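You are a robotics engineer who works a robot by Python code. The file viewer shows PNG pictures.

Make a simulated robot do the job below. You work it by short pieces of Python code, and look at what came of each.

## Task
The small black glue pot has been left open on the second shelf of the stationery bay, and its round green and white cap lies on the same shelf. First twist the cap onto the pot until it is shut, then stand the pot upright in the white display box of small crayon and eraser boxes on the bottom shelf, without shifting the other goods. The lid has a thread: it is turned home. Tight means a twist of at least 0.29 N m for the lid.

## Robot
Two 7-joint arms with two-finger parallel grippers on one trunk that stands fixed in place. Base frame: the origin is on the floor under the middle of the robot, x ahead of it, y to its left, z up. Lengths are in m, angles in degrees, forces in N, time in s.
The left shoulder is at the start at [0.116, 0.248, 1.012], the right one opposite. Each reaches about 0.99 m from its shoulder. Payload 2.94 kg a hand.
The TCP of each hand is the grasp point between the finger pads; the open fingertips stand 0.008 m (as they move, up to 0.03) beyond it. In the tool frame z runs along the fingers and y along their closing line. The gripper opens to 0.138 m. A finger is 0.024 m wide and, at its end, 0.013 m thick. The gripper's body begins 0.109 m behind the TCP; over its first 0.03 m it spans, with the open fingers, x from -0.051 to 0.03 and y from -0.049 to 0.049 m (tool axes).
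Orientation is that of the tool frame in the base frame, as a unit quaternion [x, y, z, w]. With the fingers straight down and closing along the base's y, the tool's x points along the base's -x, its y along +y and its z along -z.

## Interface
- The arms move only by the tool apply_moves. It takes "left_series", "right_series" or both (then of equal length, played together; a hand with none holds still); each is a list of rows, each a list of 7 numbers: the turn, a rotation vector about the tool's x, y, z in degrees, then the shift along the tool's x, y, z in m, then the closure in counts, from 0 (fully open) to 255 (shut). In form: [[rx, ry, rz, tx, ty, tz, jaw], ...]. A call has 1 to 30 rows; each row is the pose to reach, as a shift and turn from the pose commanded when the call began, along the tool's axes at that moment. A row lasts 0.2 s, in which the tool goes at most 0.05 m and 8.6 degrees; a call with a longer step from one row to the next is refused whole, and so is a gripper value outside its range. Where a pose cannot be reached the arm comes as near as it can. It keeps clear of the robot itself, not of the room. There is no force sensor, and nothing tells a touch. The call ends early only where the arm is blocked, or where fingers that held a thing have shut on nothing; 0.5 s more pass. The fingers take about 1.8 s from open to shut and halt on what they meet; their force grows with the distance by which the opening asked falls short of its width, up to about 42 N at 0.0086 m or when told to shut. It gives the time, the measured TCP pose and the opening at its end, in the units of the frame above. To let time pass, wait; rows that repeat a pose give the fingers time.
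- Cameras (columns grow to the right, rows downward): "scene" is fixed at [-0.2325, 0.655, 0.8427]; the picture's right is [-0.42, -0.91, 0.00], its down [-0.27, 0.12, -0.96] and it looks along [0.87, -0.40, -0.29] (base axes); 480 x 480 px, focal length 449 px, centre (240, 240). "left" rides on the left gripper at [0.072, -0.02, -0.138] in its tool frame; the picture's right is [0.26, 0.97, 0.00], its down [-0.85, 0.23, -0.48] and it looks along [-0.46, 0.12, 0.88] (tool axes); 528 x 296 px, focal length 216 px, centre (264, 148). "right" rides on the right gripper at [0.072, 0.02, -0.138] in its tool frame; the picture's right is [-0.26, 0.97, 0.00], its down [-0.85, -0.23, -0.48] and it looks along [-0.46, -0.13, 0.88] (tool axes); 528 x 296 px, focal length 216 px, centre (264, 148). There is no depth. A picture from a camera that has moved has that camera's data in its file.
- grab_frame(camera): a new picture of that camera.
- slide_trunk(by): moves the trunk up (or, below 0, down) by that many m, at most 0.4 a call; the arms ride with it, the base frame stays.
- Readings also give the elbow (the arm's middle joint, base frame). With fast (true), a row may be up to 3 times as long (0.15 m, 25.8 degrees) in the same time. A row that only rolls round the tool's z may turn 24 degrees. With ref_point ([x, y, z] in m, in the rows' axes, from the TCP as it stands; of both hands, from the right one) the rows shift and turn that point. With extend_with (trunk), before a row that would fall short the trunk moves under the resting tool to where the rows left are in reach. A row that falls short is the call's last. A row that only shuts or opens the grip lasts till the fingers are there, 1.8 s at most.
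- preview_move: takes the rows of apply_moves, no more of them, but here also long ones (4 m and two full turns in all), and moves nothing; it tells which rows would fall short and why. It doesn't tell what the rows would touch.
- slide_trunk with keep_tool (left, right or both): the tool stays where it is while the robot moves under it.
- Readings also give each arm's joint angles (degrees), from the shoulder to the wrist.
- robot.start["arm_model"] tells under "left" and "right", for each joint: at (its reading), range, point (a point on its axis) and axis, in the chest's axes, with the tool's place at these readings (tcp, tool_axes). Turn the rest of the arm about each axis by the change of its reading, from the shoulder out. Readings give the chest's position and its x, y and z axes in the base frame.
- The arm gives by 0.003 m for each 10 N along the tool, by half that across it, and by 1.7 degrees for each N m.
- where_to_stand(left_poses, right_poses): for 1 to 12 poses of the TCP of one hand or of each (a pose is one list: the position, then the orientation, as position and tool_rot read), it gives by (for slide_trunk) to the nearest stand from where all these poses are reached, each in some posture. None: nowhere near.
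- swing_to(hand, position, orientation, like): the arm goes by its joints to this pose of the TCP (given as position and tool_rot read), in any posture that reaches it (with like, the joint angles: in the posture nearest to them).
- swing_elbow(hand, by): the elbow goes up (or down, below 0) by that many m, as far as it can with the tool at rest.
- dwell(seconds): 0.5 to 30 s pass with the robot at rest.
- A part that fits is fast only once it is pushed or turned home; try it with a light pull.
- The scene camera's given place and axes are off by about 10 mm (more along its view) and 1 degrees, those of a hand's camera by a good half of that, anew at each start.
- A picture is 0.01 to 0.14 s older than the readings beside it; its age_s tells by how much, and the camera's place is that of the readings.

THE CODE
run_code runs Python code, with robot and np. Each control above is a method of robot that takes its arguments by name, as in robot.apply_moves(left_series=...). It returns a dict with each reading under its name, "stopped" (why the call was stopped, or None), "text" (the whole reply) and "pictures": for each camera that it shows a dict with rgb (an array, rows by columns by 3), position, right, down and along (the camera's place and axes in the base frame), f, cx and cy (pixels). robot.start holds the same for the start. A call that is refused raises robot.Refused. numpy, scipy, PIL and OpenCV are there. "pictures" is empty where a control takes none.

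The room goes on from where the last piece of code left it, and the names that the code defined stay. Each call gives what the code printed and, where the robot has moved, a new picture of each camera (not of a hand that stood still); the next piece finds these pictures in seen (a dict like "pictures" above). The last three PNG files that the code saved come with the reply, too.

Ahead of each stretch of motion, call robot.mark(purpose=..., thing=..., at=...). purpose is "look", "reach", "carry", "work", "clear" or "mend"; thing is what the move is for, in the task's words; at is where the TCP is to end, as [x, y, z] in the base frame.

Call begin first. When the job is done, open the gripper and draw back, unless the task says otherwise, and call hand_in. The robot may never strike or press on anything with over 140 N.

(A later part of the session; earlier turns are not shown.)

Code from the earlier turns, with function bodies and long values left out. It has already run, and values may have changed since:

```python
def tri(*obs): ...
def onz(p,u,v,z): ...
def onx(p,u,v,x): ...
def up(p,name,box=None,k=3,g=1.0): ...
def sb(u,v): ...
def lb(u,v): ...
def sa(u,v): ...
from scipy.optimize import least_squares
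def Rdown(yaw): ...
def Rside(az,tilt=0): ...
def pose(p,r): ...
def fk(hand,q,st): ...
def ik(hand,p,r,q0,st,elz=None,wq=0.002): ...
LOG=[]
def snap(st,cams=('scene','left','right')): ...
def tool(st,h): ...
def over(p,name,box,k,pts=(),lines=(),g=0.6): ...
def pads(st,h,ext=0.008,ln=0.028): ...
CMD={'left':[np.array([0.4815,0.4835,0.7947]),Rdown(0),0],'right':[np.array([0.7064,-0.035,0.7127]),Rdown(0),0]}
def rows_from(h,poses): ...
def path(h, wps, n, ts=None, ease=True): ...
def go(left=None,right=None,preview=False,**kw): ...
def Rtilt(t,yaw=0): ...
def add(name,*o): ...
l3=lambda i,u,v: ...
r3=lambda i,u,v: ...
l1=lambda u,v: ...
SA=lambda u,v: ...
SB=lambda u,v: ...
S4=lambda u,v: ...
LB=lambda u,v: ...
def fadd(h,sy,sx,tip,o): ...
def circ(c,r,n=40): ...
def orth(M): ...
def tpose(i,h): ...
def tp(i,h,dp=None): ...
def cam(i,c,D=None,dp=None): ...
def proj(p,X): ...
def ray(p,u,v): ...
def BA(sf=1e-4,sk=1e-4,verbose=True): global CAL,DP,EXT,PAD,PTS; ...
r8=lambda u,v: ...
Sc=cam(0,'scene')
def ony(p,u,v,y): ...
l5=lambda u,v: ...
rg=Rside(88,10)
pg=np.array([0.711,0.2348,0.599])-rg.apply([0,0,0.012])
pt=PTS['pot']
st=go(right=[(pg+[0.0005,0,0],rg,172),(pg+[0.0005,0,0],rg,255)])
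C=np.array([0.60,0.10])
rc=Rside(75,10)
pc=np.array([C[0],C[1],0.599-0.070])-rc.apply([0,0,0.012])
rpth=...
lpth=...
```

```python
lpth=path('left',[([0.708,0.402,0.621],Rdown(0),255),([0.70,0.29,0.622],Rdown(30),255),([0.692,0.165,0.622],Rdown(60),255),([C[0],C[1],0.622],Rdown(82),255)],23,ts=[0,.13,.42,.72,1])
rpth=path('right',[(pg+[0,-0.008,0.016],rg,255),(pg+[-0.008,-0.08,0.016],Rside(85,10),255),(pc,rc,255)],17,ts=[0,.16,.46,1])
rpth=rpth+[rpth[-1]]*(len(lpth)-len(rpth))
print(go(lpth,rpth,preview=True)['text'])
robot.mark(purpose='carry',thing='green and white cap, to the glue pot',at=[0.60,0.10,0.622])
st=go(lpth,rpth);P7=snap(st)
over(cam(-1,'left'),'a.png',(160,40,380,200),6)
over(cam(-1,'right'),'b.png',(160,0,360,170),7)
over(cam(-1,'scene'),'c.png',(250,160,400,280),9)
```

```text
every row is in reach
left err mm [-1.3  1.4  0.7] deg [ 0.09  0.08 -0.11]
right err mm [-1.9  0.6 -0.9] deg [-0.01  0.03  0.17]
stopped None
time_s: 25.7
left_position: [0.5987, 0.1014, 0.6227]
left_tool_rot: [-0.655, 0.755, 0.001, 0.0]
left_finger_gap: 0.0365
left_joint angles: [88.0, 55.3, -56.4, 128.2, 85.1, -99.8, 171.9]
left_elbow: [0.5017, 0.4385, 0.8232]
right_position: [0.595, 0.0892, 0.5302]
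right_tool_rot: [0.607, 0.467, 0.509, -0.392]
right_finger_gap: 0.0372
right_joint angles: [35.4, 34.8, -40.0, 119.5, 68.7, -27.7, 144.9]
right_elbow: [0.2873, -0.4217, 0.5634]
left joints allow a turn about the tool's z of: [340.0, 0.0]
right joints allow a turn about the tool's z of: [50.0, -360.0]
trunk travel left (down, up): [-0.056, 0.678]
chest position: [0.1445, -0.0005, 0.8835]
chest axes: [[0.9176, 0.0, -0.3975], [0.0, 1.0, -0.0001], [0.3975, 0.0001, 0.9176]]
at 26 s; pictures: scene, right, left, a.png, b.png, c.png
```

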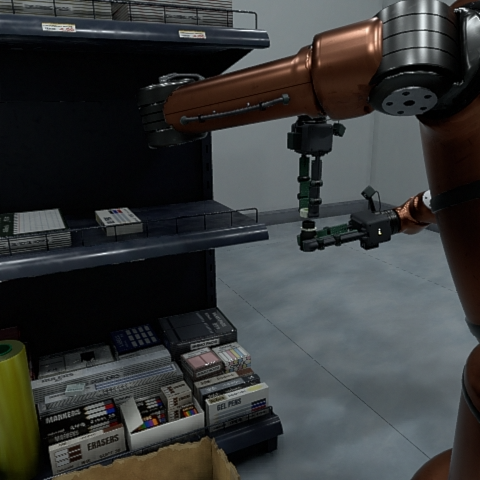

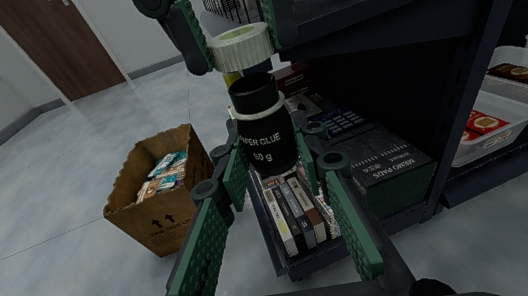

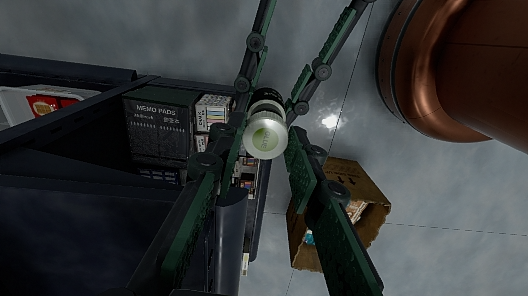

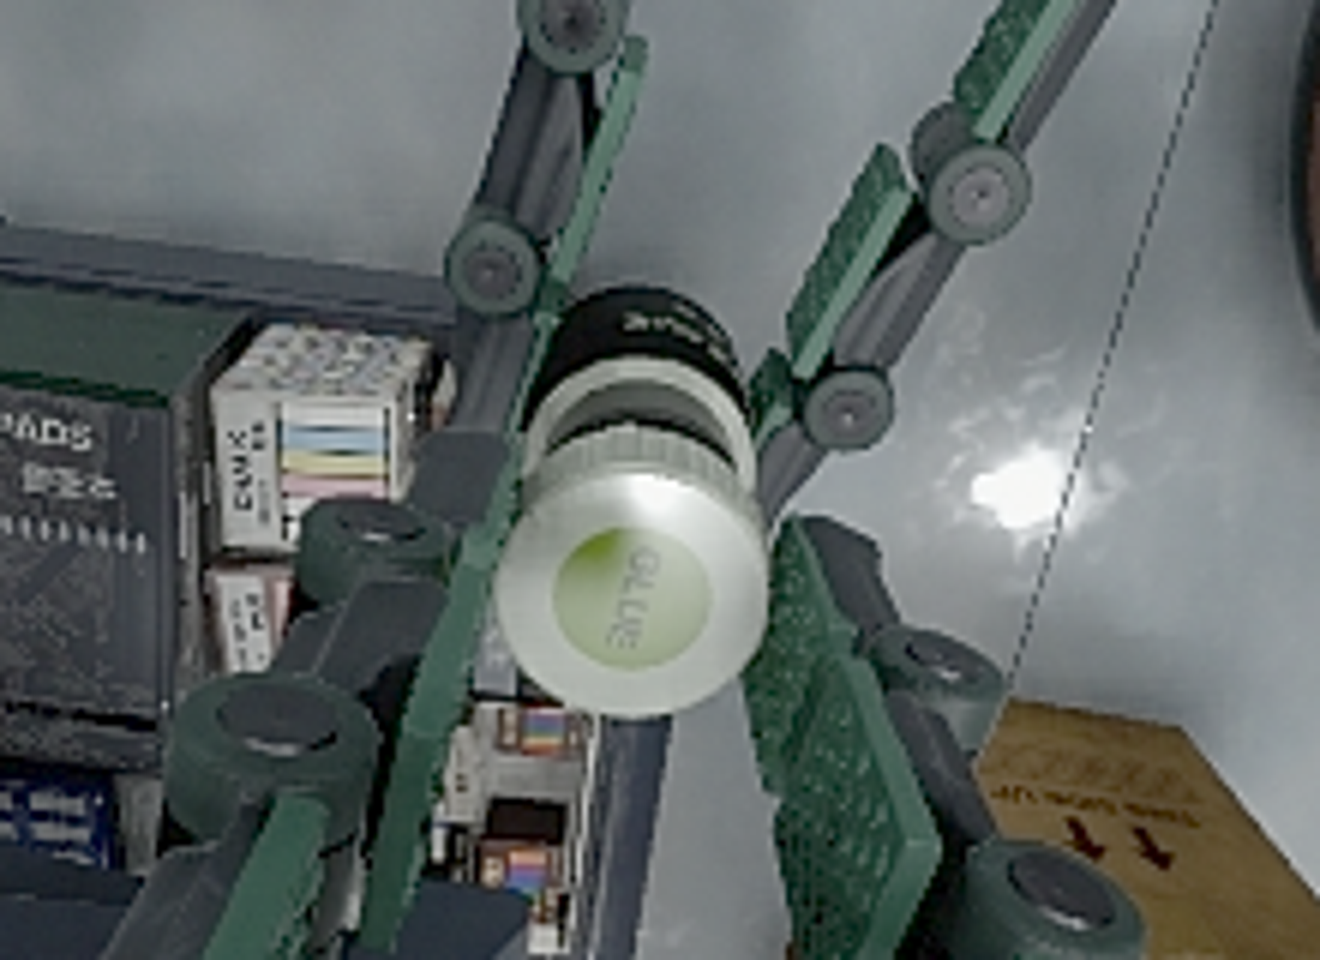

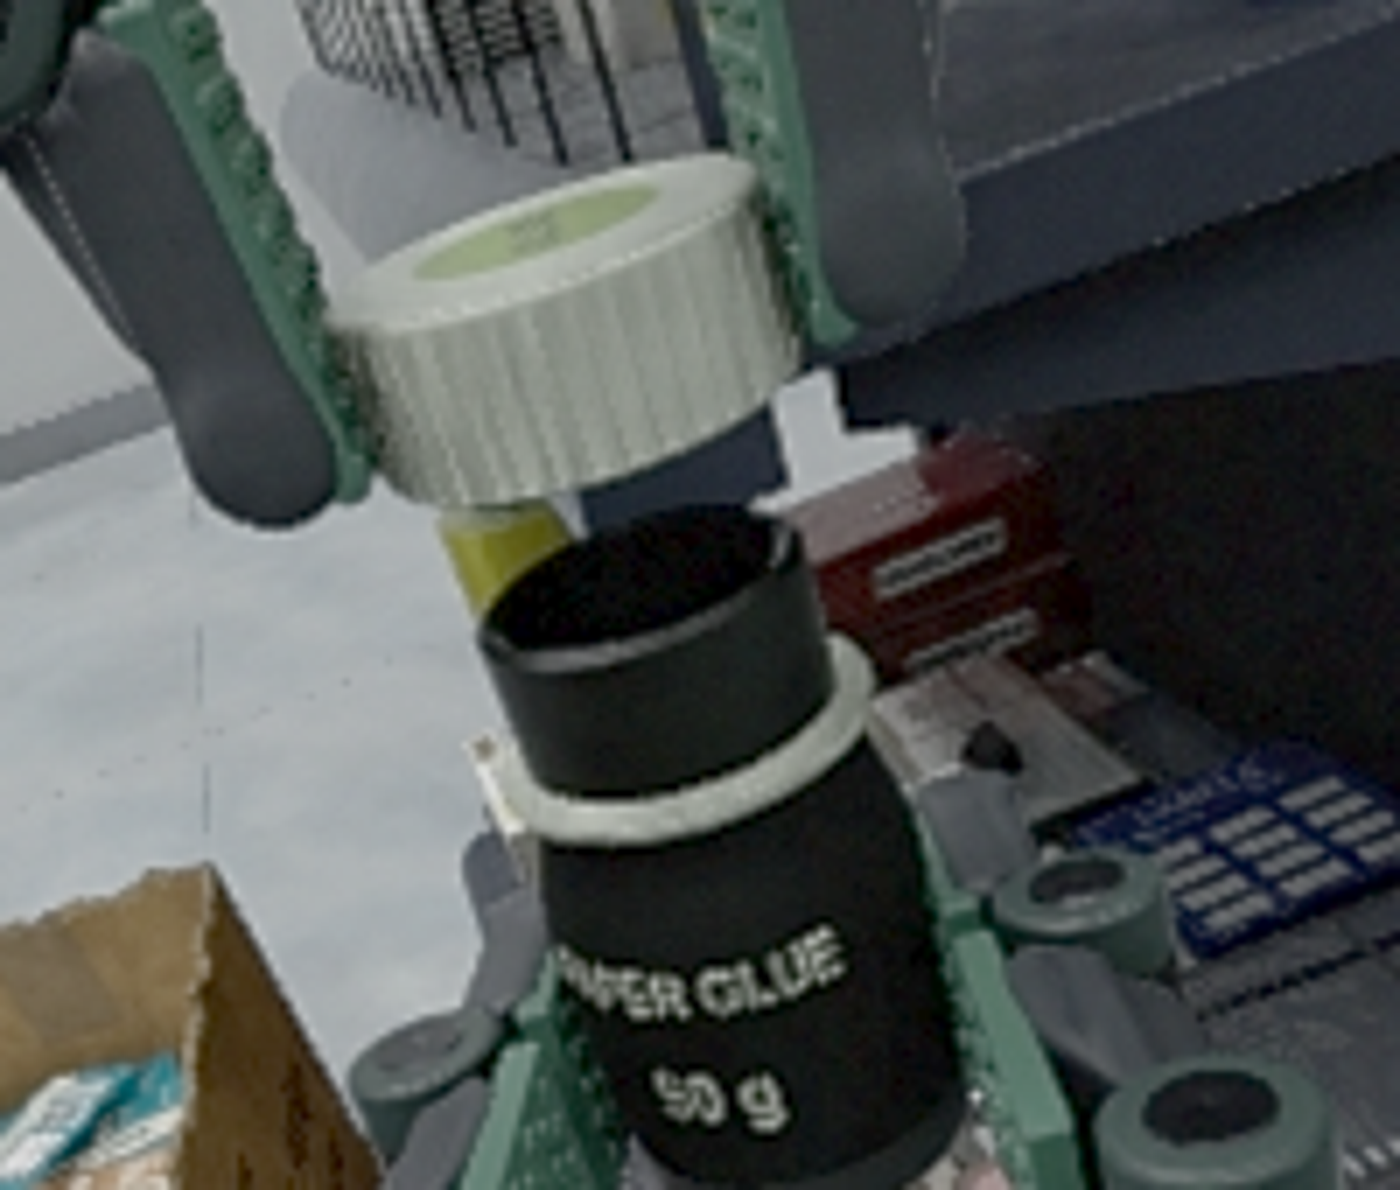

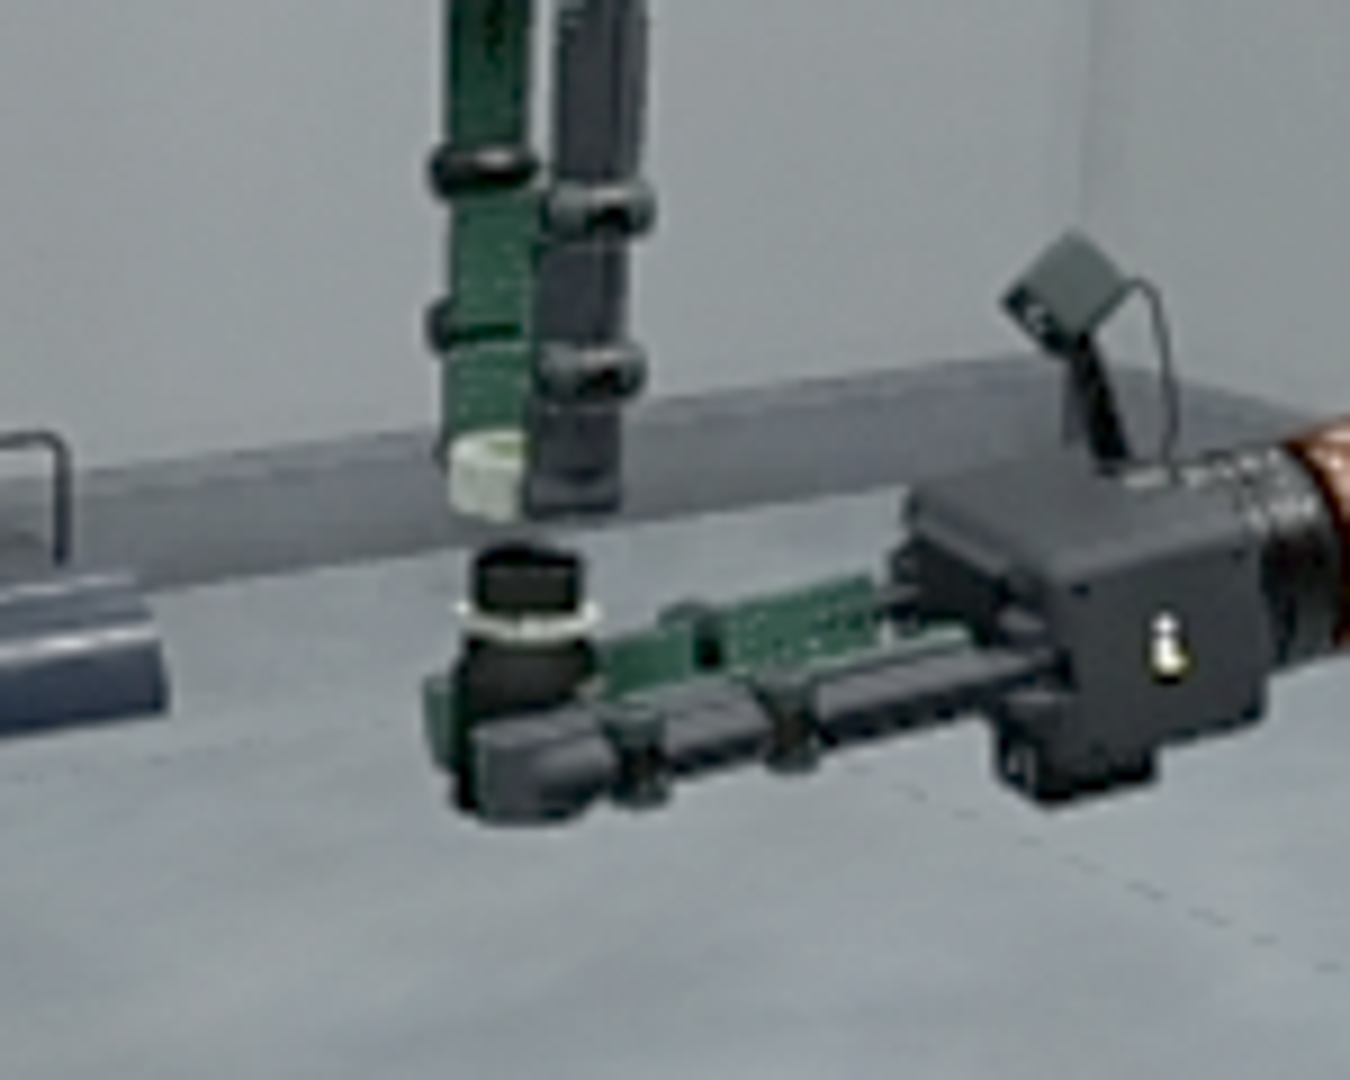

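```python
cl,cr,cs=cam(7,'left'),cam(7,'right'),cam(7,'scene')
R7=lambda u,v:(cr,160+u/7,v/7);L6=lambda u,v:(cl,160+u/6,40+v/6)
capc,e=tri(R7(537,233),L6(632,597));print('cap top',capc,e)
tl,rl=tp(7,'left');tr_,rr_=tp(7,'right');print('cap in tool',rl.inv().apply(capc-tl),tl,tr_)
for a,b in(((1076,882),(492,267)),((418,1060),(848,412)),((1210,1106),(572,20))): print('knuckle',tri(R7(*a),L6(*b)),rr_.inv().apply(tri(R7(*a),L6(*b))[0]-tr_))
def cd(o,c,r):
    P=np.array([proj(o[0],X) for X in circ(c,r,121)]);x=np.array(o[1:])
    a,b=P[:-1],P[1:];t=np.clip(((x-a)*(b-a)).sum(1)/((b-a)**2).sum(1),0,1);d=np.linalg.norm(a+(b-a)*t[:,None]-x,axis=1);i=d.argmin()
    w,z=b[i]-a[i],x-a[i]
    return d[i]*np.sign(w[0]*z[1]-w[1]*z[0])
top=[R7(*p) for p in((480,635),(520,572),(590,532),(690,504),(765,512),(800,545),(520,668),(590,672),(700,640),(770,590))]
ring=[R7(*p) for p in((540,822),(620,830),(700,812),(780,775),(848,728),(874,685))]+[L6(*p) for p in((526,450),(555,392),(600,362),(650,355),(700,372),(740,415),(755,465))]
neck=[R7(*p) for p in((540,785),(620,802),(700,783),(780,745),(830,700))]+[L6(*p) for p in((548,440),(590,392),(645,379),(700,398),(735,450))]
capb=[R7(*p) for p in((385,480),(450,508),(540,497),(650,465),(750,412),(798,365))]
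def f(x): return [cd(o,x[:3],x[3]) for o in top]+[cd(o,[x[0],x[1],x[4]],x[5]) for o in ring]+[cd(o,[x[0],x[1],x[6]],x[3]) for o in neck]+[cd(o,[capc[0],capc[1],x[7]],x[8]) for o in capb]
o=least_squares(f,[.599,.101,.575,.015,.56,.018,.562,.59,.018],x_scale=0.001);print(o.x,np.round(o.fun,1));potc=o.x[:3]
ln=[circ(o.x[:3],o.x[3]),circ([*o.x[:2],o.x[4]],o.x[5]),circ(capc,.018),circ([*capc[:2],o.x[7]],o.x[8])]
print('pot - cap',potc-capc,'pot in tool',rr_.inv().apply(potc-tr_))
over(cs,'c.png',(285,195,335,255),16,[],ln)
```

```text
cap top [0.5989 0.1017 0.6042] [9.818910432117654e-05, 9.818910432100025e-05]
cap in tool [-0.0009  0.      0.019 ] [0.5988 0.1008 0.6232] [0.5946 0.0899 0.5305]
knuckle (array([0.6239, 0.0751, 0.5453]), [0.0005688848489651639, 0.000568884848965083]) [ 0.0134  0.0321 -0.0092]
knuckle (array([0.5628, 0.0919, 0.5435]), [0.0004027836779941369, 0.00040278367799418817]) [ 0.0118 -0.0313 -0.0084]
knuckle (array([0.615 , 0.0381, 0.5519]), [0.0003453362124774128, 0.0003453362124774504]) [ 0.0133  0.033  -0.0478]
[0.5977 0.0997 0.576  0.0152 0.5625 0.0182 0.5634 0.5904 0.0183] [-0.7  0.5  0.9  0.9 -0.5 -0.8  0.   0.9  0.9 -0.2  0.1  0.3 -0.  -0.5
 -0.1  0.2 -0.1  0.1  0.3  0.3 -0.  -0.5 -0.3  0.1  0.3 -0.1 -0.2  0.
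  0.2  0.  -0.1 -0.1 -0.   0.3  0.1  0.2  0.4 -0.1 -0.7]
pot - cap [-0.0012 -0.002  -0.0281] pot in tool [0.0467 0.0004 0.0023]
at 26 s; pictures: c.png
```

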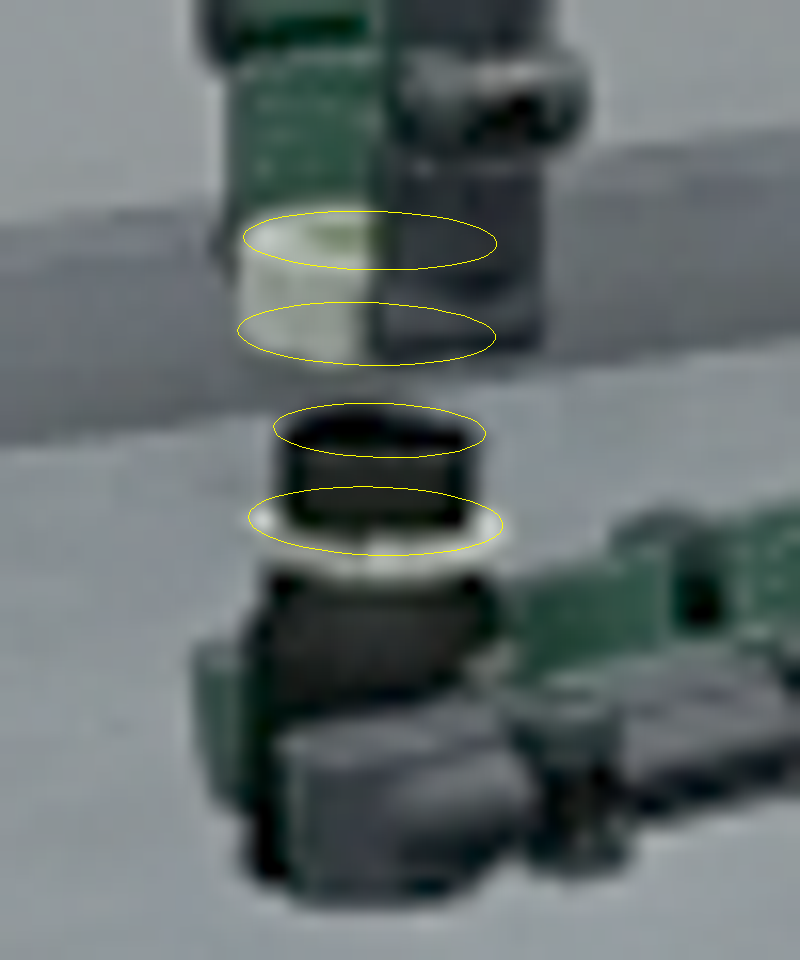

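```python
AX=np.array([0.60-0.0012,0.10-0.0019])
robot.mark(purpose='carry',thing='green and white cap, onto the glue pot',at=[AX[0],AX[1],0.598])
st=go(path('left',[([*AX,0.609],Rdown(79),255)],4));P8=snap(st)
import cv2
def green(p,box):
    a=cv2.resize(p['rgb'][box[1]:box[3],box[0]:box[2]],None,fx=6,fy=6,interpolation=cv2.INTER_CUBIC).astype(float)
    m=((a[...,1]-a[...,2])>0.13*a[...,1])&(a[...,0]>0.62*a[...,1])&(a[...,1]>60)
    n,lab,stt,cen=cv2.connectedComponentsWithStats(m.astype(np.uint8));i=1+stt[1:,4].argmax()
    ys,xs=np.nonzero(lab==i);h=cv2.convexHull(np.c_[xs,ys].astype(np.int32));M=cv2.moments(h)
    return box[0]+(M['m10']/M['m00']+.5)/6,box[1]+(M['m01']/M['m00']+.5)/6
POT_T=rr_.inv().apply(potc-tr_)
def view(i=-1):
    if i<0:i+=len(LOG)
    t,r=tp(i,'right');pc_=t+r.apply(POT_T);t2,r2=tp(i,'left')
    print('pot top',pc_,'cap top',t2+r2.apply([-0.0009,0,0.019]))
    ln=[circ(pc_,0.0152),circ(pc_-[0,0,0.0135],0.0182),[pc_-[0,0,.03],pc_+[0,0,0.03]]]
    over(cam(i,'left'),'a.png',(200,70,340,190),7,[],ln)
    over(cam(i,'right'),'b.png',(180,20,340,170),7,[pc_+[0,0,z] for z in(0,.005,.01,.015)],ln)
    over(cam(i,'scene'),'c.png',(275,190,345,260),12)
view()
```

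```text
left err mm [-0.4  0.7  0.2] deg [ 0.1   0.23 -0.03]
stopped None
time_s: 26.9
left_position: [0.5984, 0.0988, 0.6092]
left_tool_rot: [-0.636, 0.772, 0.002, -0.001]
left_finger_gap: 0.0365
left_joint angles: [87.0, 54.6, -57.5, 127.9, 83.3, -99.1, 169.0]
left_elbow: [0.5002, 0.4392, 0.818]
right_position: [0.5949, 0.0892, 0.5302]
right_tool_rot: [0.607, 0.467, 0.509, -0.392]
right_finger_gap: 0.0372
right_joint angles: [35.4, 34.8, -40.0, 119.5, 68.7, -27.7, 144.9]
right_elbow: [0.2873, -0.4217, 0.5634]
left joints allow a turn about the tool's z of: [340.0, 0.0]
trunk travel left (down, up): [-0.056, 0.678]
chest position: [0.1444, -0.0006, 0.8836]
chest axes: [[0.9176, 0.0, -0.3974], [0.0, 1.0, 0.0], [0.3974, 0.0, 0.9176]]
pot top [0.5976 0.0997 0.576 ] cap top [0.5989 0.0993 0.5901]
at 27 s; pictures: scene, left, a.png, b.png, c.png
```

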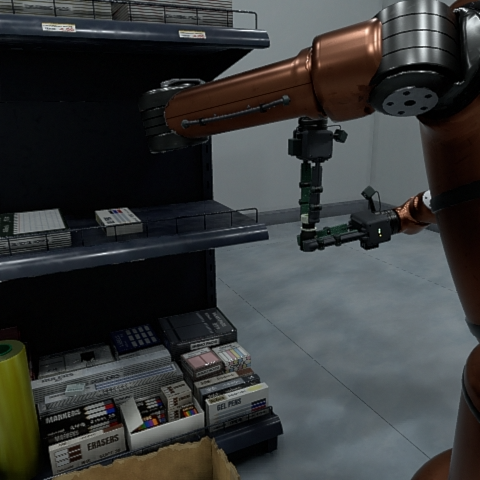

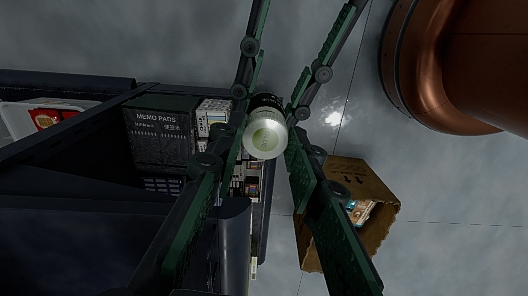

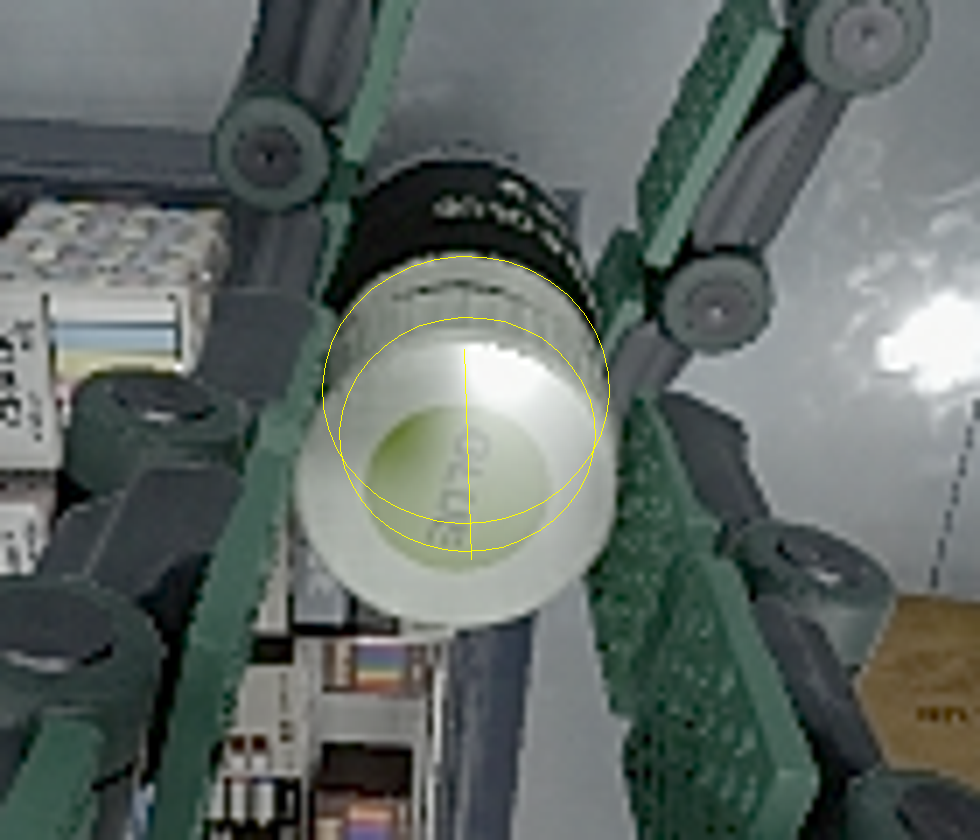

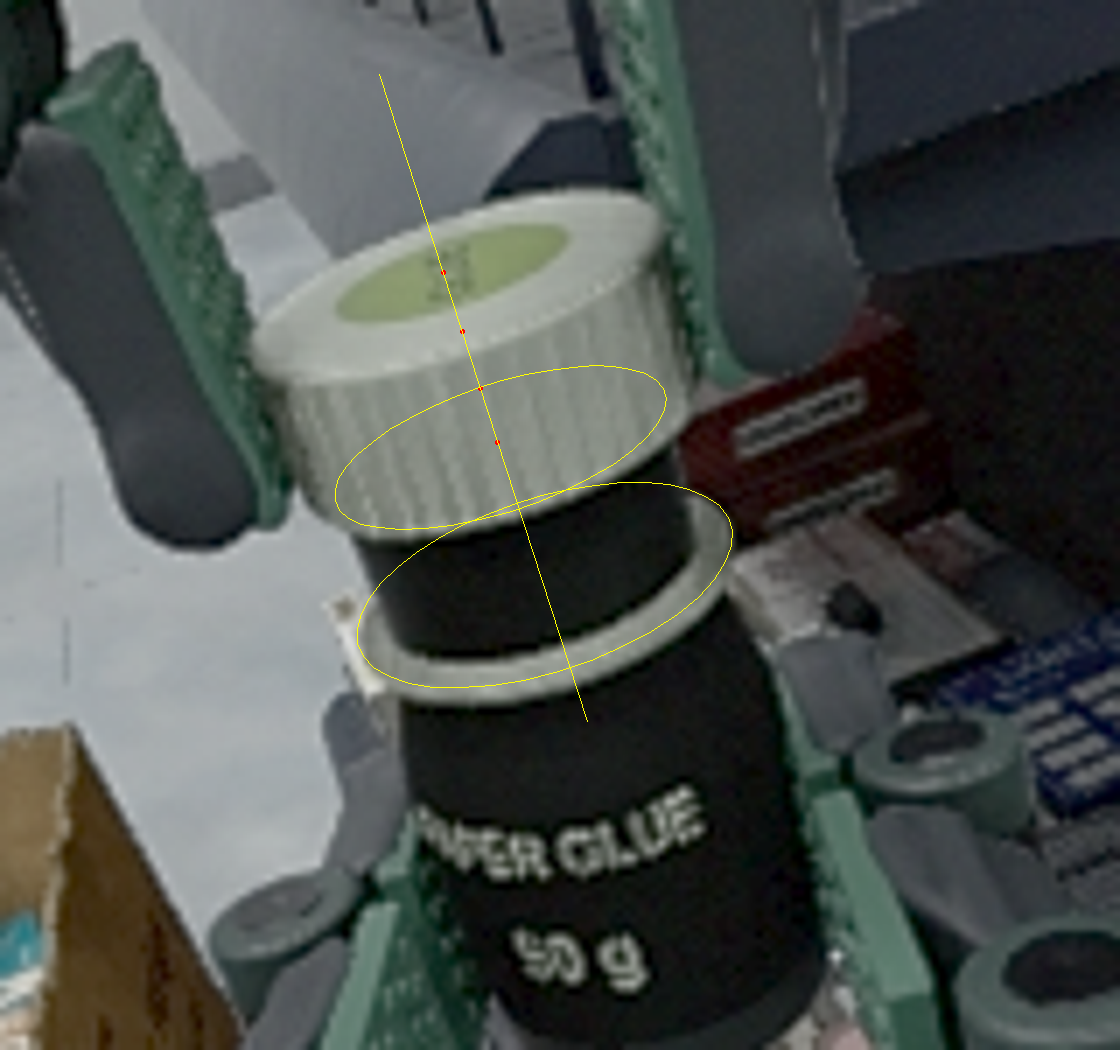

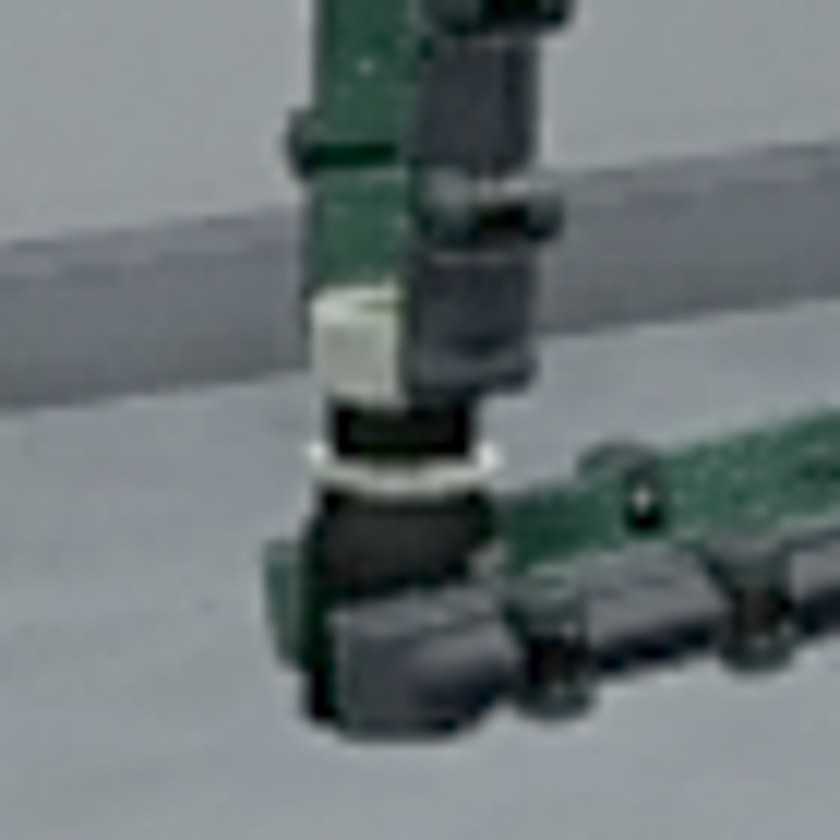

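```python
AX=AX+[-0.0008,0.0003]
st=go(path('left',[([*AX,0.607],Rdown(79),255),([*AX,0.598],Rdown(79),255)],5,ts=[0,.3,1]));snap(st)
def caph(i=-1):
    if i<0:i+=len(LOG)
    c=cam(i,'right');u,v=green(c,(222,45,275,95));t,r=tp(i,'right');pc_=t+r.apply(POT_T)
    o,d=ray(c,u,v);k=((pc_-o)[:2]@d[:2])/(d[:2]@d[:2]);X=o+k*d
    print('cap px',round(u,2),round(v,2),'rel pot top mm',((X-pc_)*1000).round(2),'left px',np.round(green(LOG[i][1]['left'],(245,120,285,158)),2))
view();caph(8);caph()
```

```text
left err mm [ 0.5 -0.1  2.9] deg [0.1  0.23 0.13]
stopped None
time_s: 28.2
left_position: [0.5985, 0.0983, 0.6009]
left_tool_rot: [-0.637, 0.771, 0.002, -0.001]
left_finger_gap: 0.0365
left_joint angles: [86.0, 54.4, -58.2, 127.7, 82.0, -98.4, 168.7]
left_elbow: [0.4966, 0.4395, 0.8108]
right_position: [0.5961, 0.0886, 0.5286]
right_tool_rot: [0.608, 0.467, 0.509, -0.392]
right_finger_gap: 0.0372
right_joint angles: [35.4, 34.8, -40.0, 119.4, 68.8, -27.6, 144.9]
right_elbow: [0.2902, -0.4234, 0.5609]
left joints allow a turn about the tool's z of: [340.0, 0.0]
trunk travel left (down, up): [-0.056, 0.678]
chest position: [0.1444, -0.0006, 0.8836]
chest axes: [[0.9176, 0.0, -0.3974], [0.0, 1.0, 0.0], [0.3974, 0.0, 0.9176]]
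pot top [0.5983 0.0987 0.5752] cap top [0.5986 0.0987 0.5811]
cap px 244.76 59.08 rel pot top mm [ 0.75 -0.11 14.65] left px [264.03 140.37]
cap px 248.04 73.21 rel pot top mm [ 0.08 -0.01  6.41] left px [264.16 140.3 ]
at 28 s; pictures: scene, left, a.png, b.png, c.png
```

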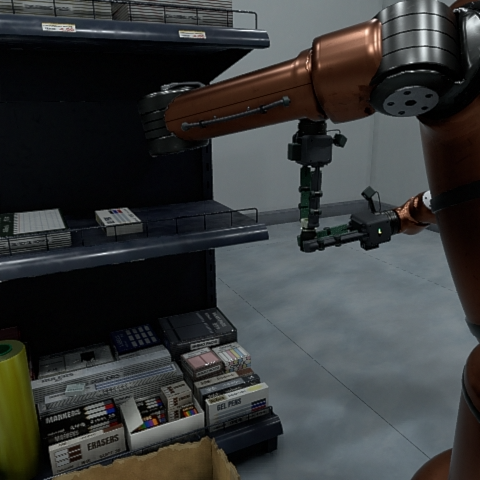

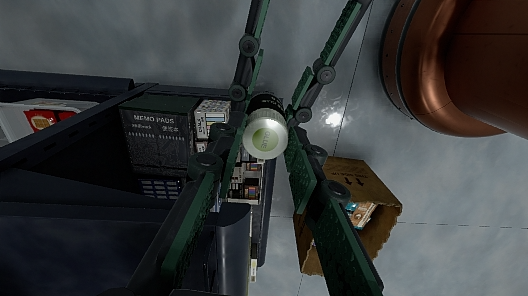

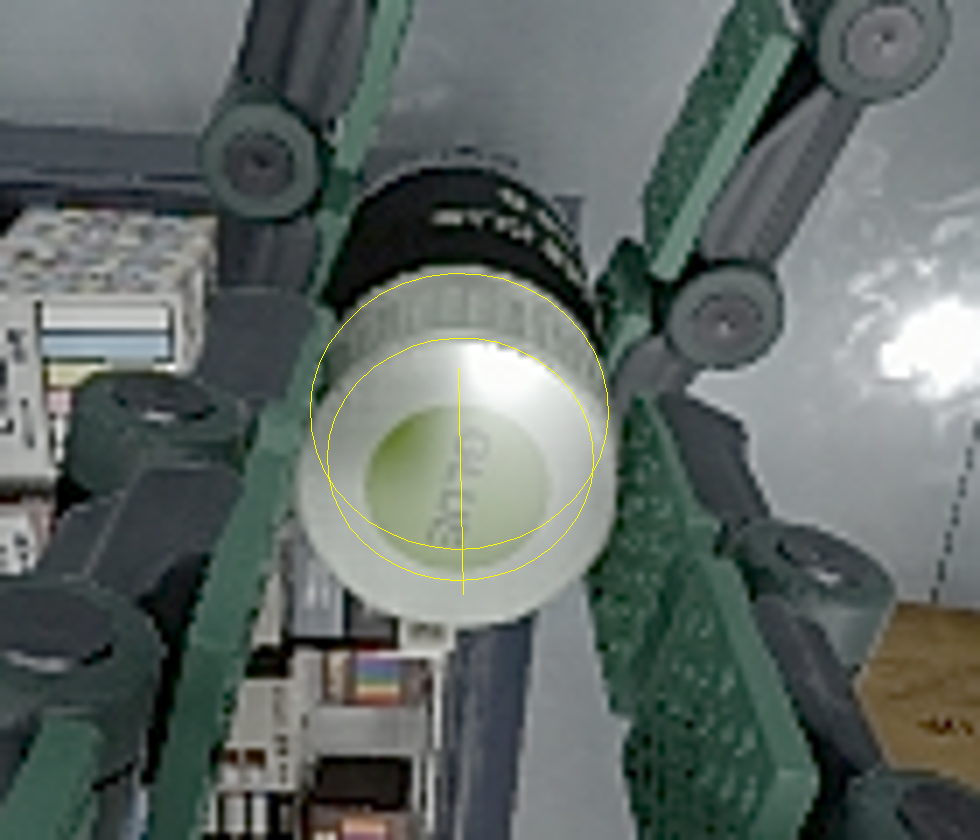

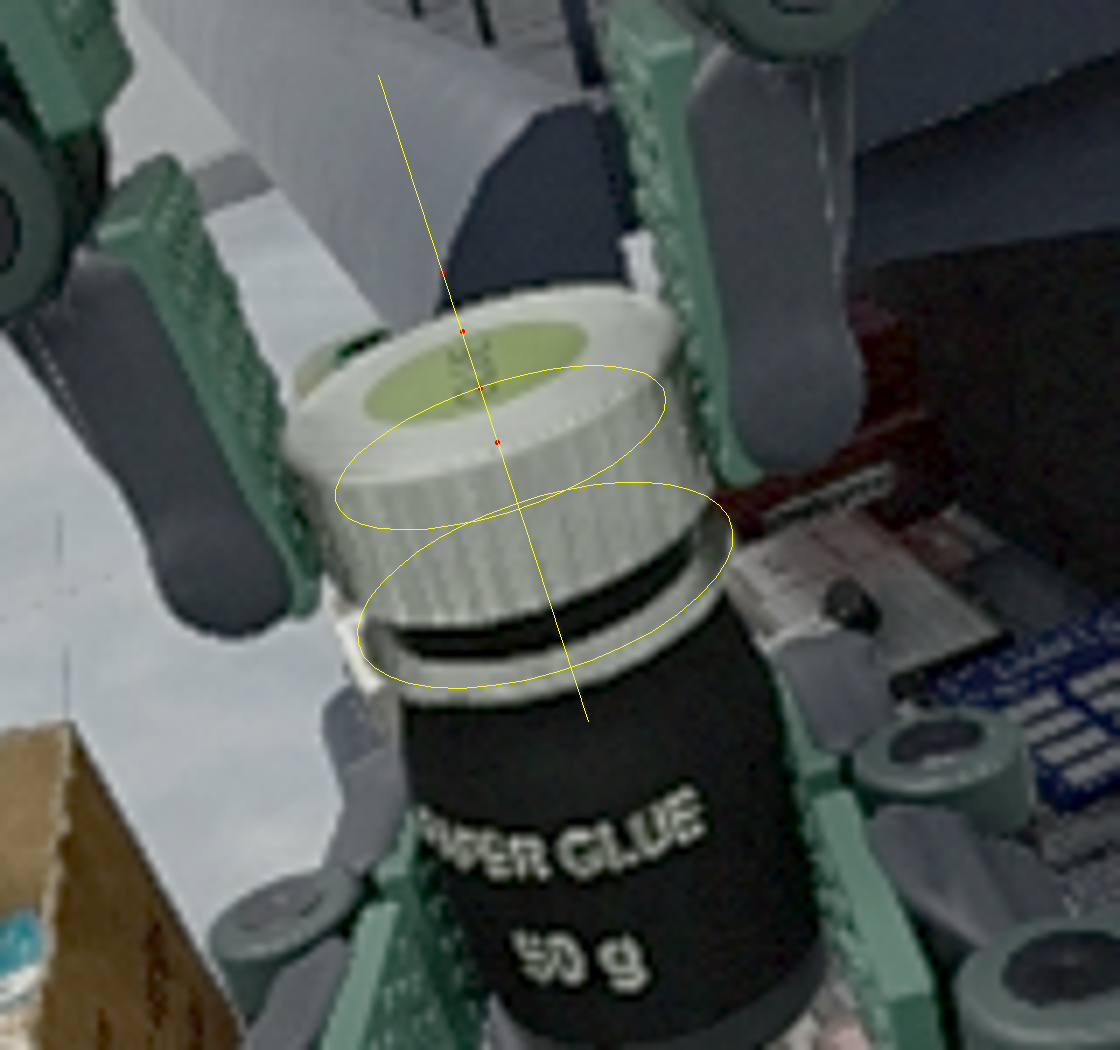

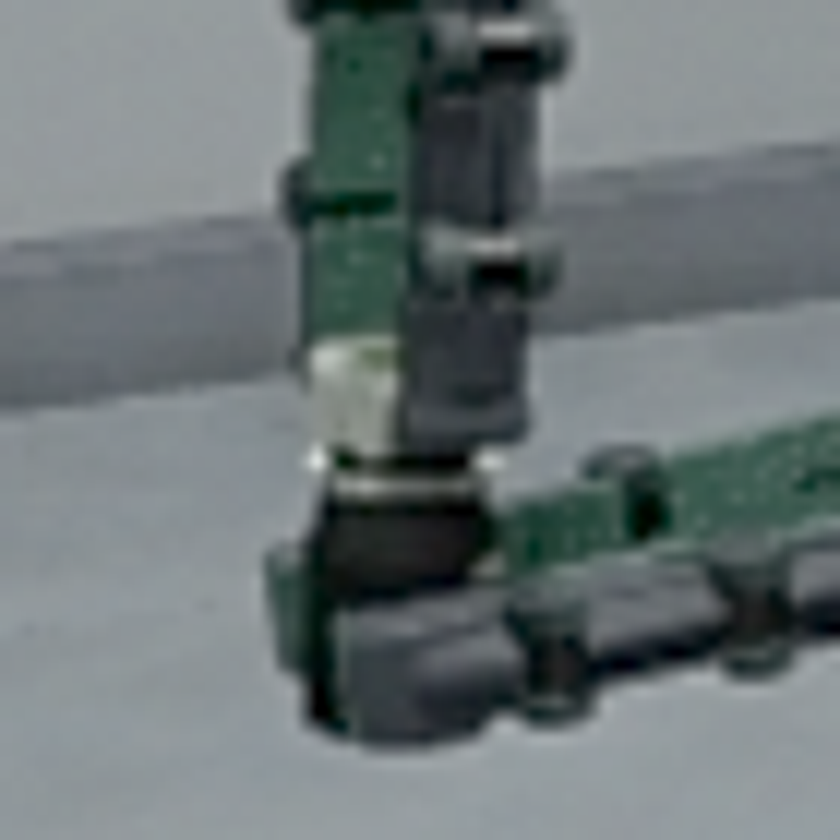

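```python
robot.mark(purpose='work',thing='green and white cap, twist shut',at=[AX[0],AX[1],0.595])
YAW=79.
CAX=np.r_[AX,0]+Rdown(79).apply([-0.0006,0,0])
def screw(deg,dz,step=15,jaw=255):
    global YAW
    n=int(np.ceil(abs(deg)/step));z0=CMD['left'][0][2];ps=[]
    for k in range(1,n+1):
        r=Rdown(YAW-deg*k/n);p=CAX-r.apply([-0.0006,0,0]);p[2]=z0-dz*k/n;ps.append((p,r,jaw))
    o=go(ps);YAW-=deg;return o
try: st=screw(180,0.001)
except robot.Refused as e:
    print('refused',e);st=screw(180,0.001,8.5)
snap(st);view();caph()
```

```text
left err mm [-1.   0.9  1.1] deg [0.25 0.06 0.45]
stopped None
time_s: 31.1
left_position: [0.5972, 0.1005, 0.5981]
left_tool_rot: [0.769, 0.639, 0.001, -0.002]
left_finger_gap: 0.0365
left_joint angles: [91.0, 57.1, -64.8, 128.1, 83.5, -93.0, -10.4]
left_elbow: [0.5014, 0.4444, 0.8445]
right_position: [0.5951, 0.0882, 0.5317]
right_tool_rot: [0.607, 0.466, 0.51, -0.392]
right_finger_gap: 0.0372
right_joint angles: [35.3, 34.9, -40.1, 119.3, 69.2, -27.4, 144.5]
right_elbow: [0.2902, -0.4184, 0.5658]
left joints allow a turn about the tool's z of: [160.0, -180.0]
trunk travel left (down, up): [-0.056, 0.678]
chest position: [0.1434, 0.0006, 0.8844]
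chest axes: [[0.9182, 0.0, -0.3962], [0.0, 1.0, 0.0], [0.3962, 0.0, 0.9182]]
pot top [0.5974 0.0979 0.5768] cap top [0.5976 0.0997 0.5793]
cap px 248.93 76.48 rel pot top mm [-0.02  0.    4.38] left px [265.69 139.49]
at 31 s; pictures: scene, left, a.png, b.png, c.png
```

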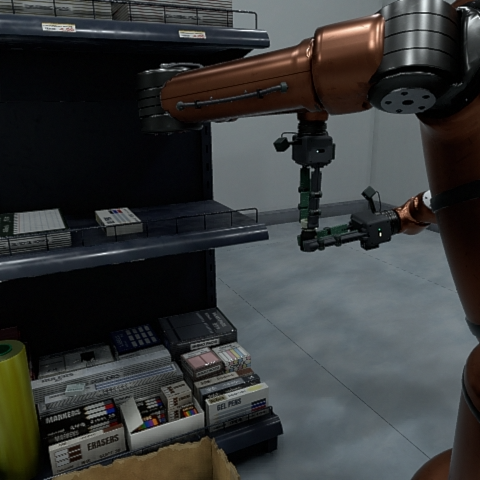

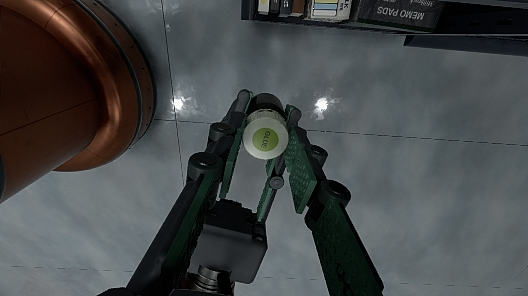

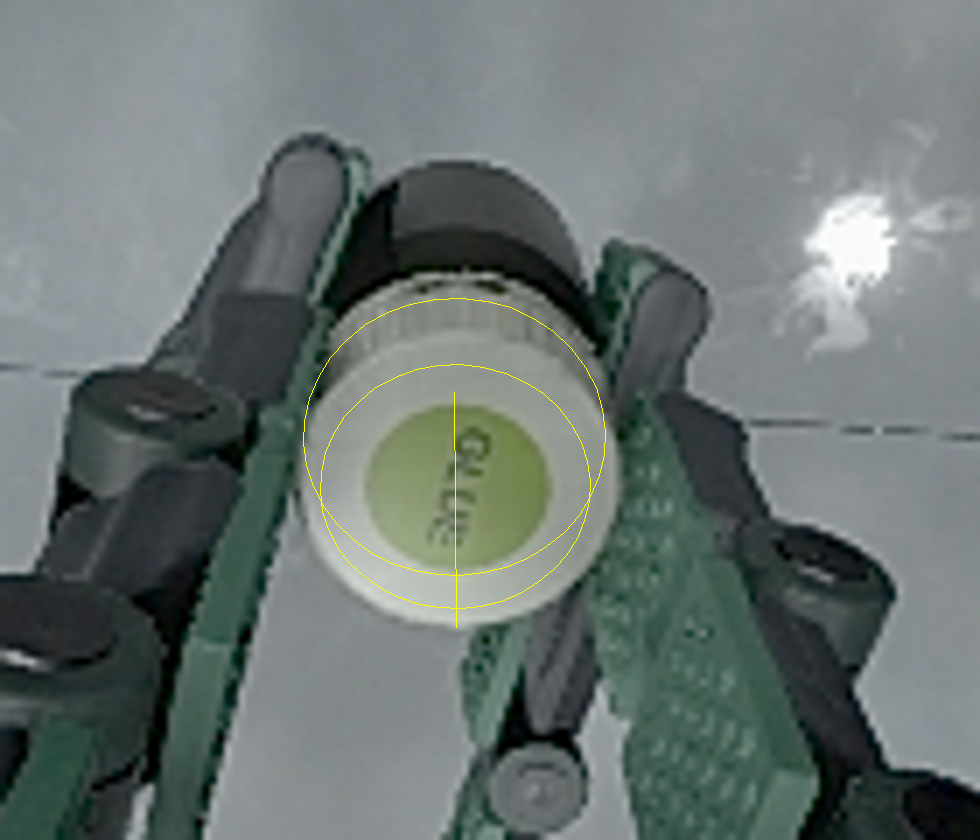

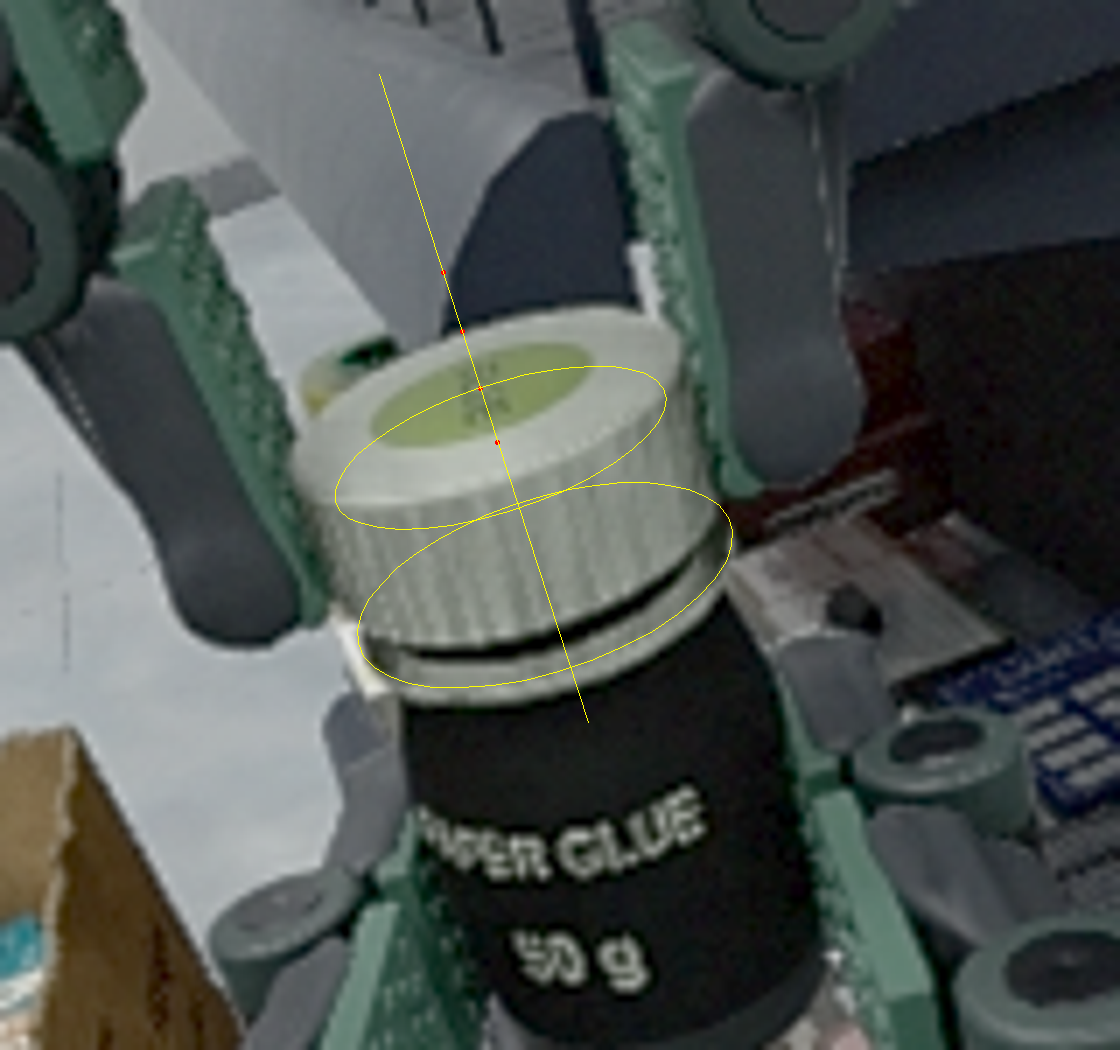

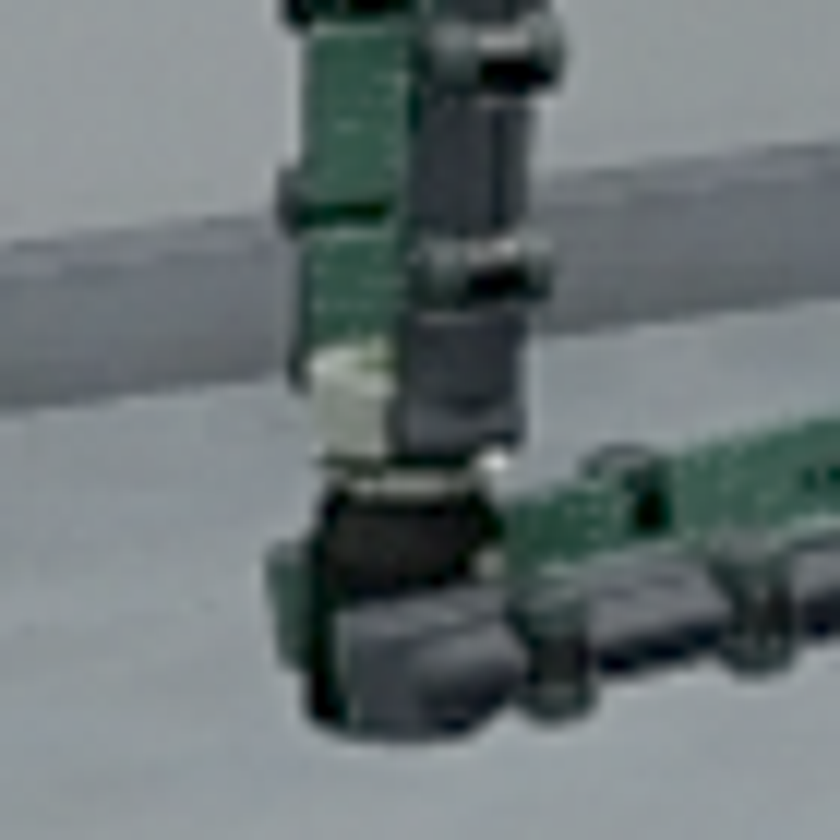

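```python
st=screw(105,0.0012)
snap(st);view();caph()
```

```text
left err mm [ 1.  -1.4  1.3] deg [-0.5  -0.12  1.18]
stopped None
time_s: 33.0
left_position: [0.5997, 0.0973, 0.5971]
left_tool_rot: [0.977, -0.215, 0.002, 0.004]
left_finger_gap: 0.0365
left_joint angles: [93.9, 58.1, -68.3, 128.2, 84.3, -89.5, -114.4]
left_elbow: [0.5057, 0.4474, 0.856]
right_position: [0.5968, 0.0893, 0.5303]
right_tool_rot: [0.612, 0.46, 0.516, -0.385]
right_finger_gap: 0.0379
right_joint angles: [34.0, 33.5, -39.6, 119.8, 65.0, -27.7, 146.8]
right_elbow: [0.2784, -0.4142, 0.5556]
left joints allow a turn about the tool's z of: [50.0, -290.0]
trunk travel left (down, up): [-0.056, 0.678]
chest position: [0.1436, 0.0007, 0.884]
chest axes: [[0.9179, 0.0, -0.3967], [0.0, 1.0, -0.0001], [0.3967, 0.0001, 0.9179]]
pot top [0.5987 0.0996 0.5762] cap top [0.598  0.0974 0.5776]
cap px 264.39 74.95 rel pot top mm [ 8.92 -2.17  2.52] left px [264.57 139.05]
at 33 s; pictures: scene, left, a.png, b.png, c.png
```

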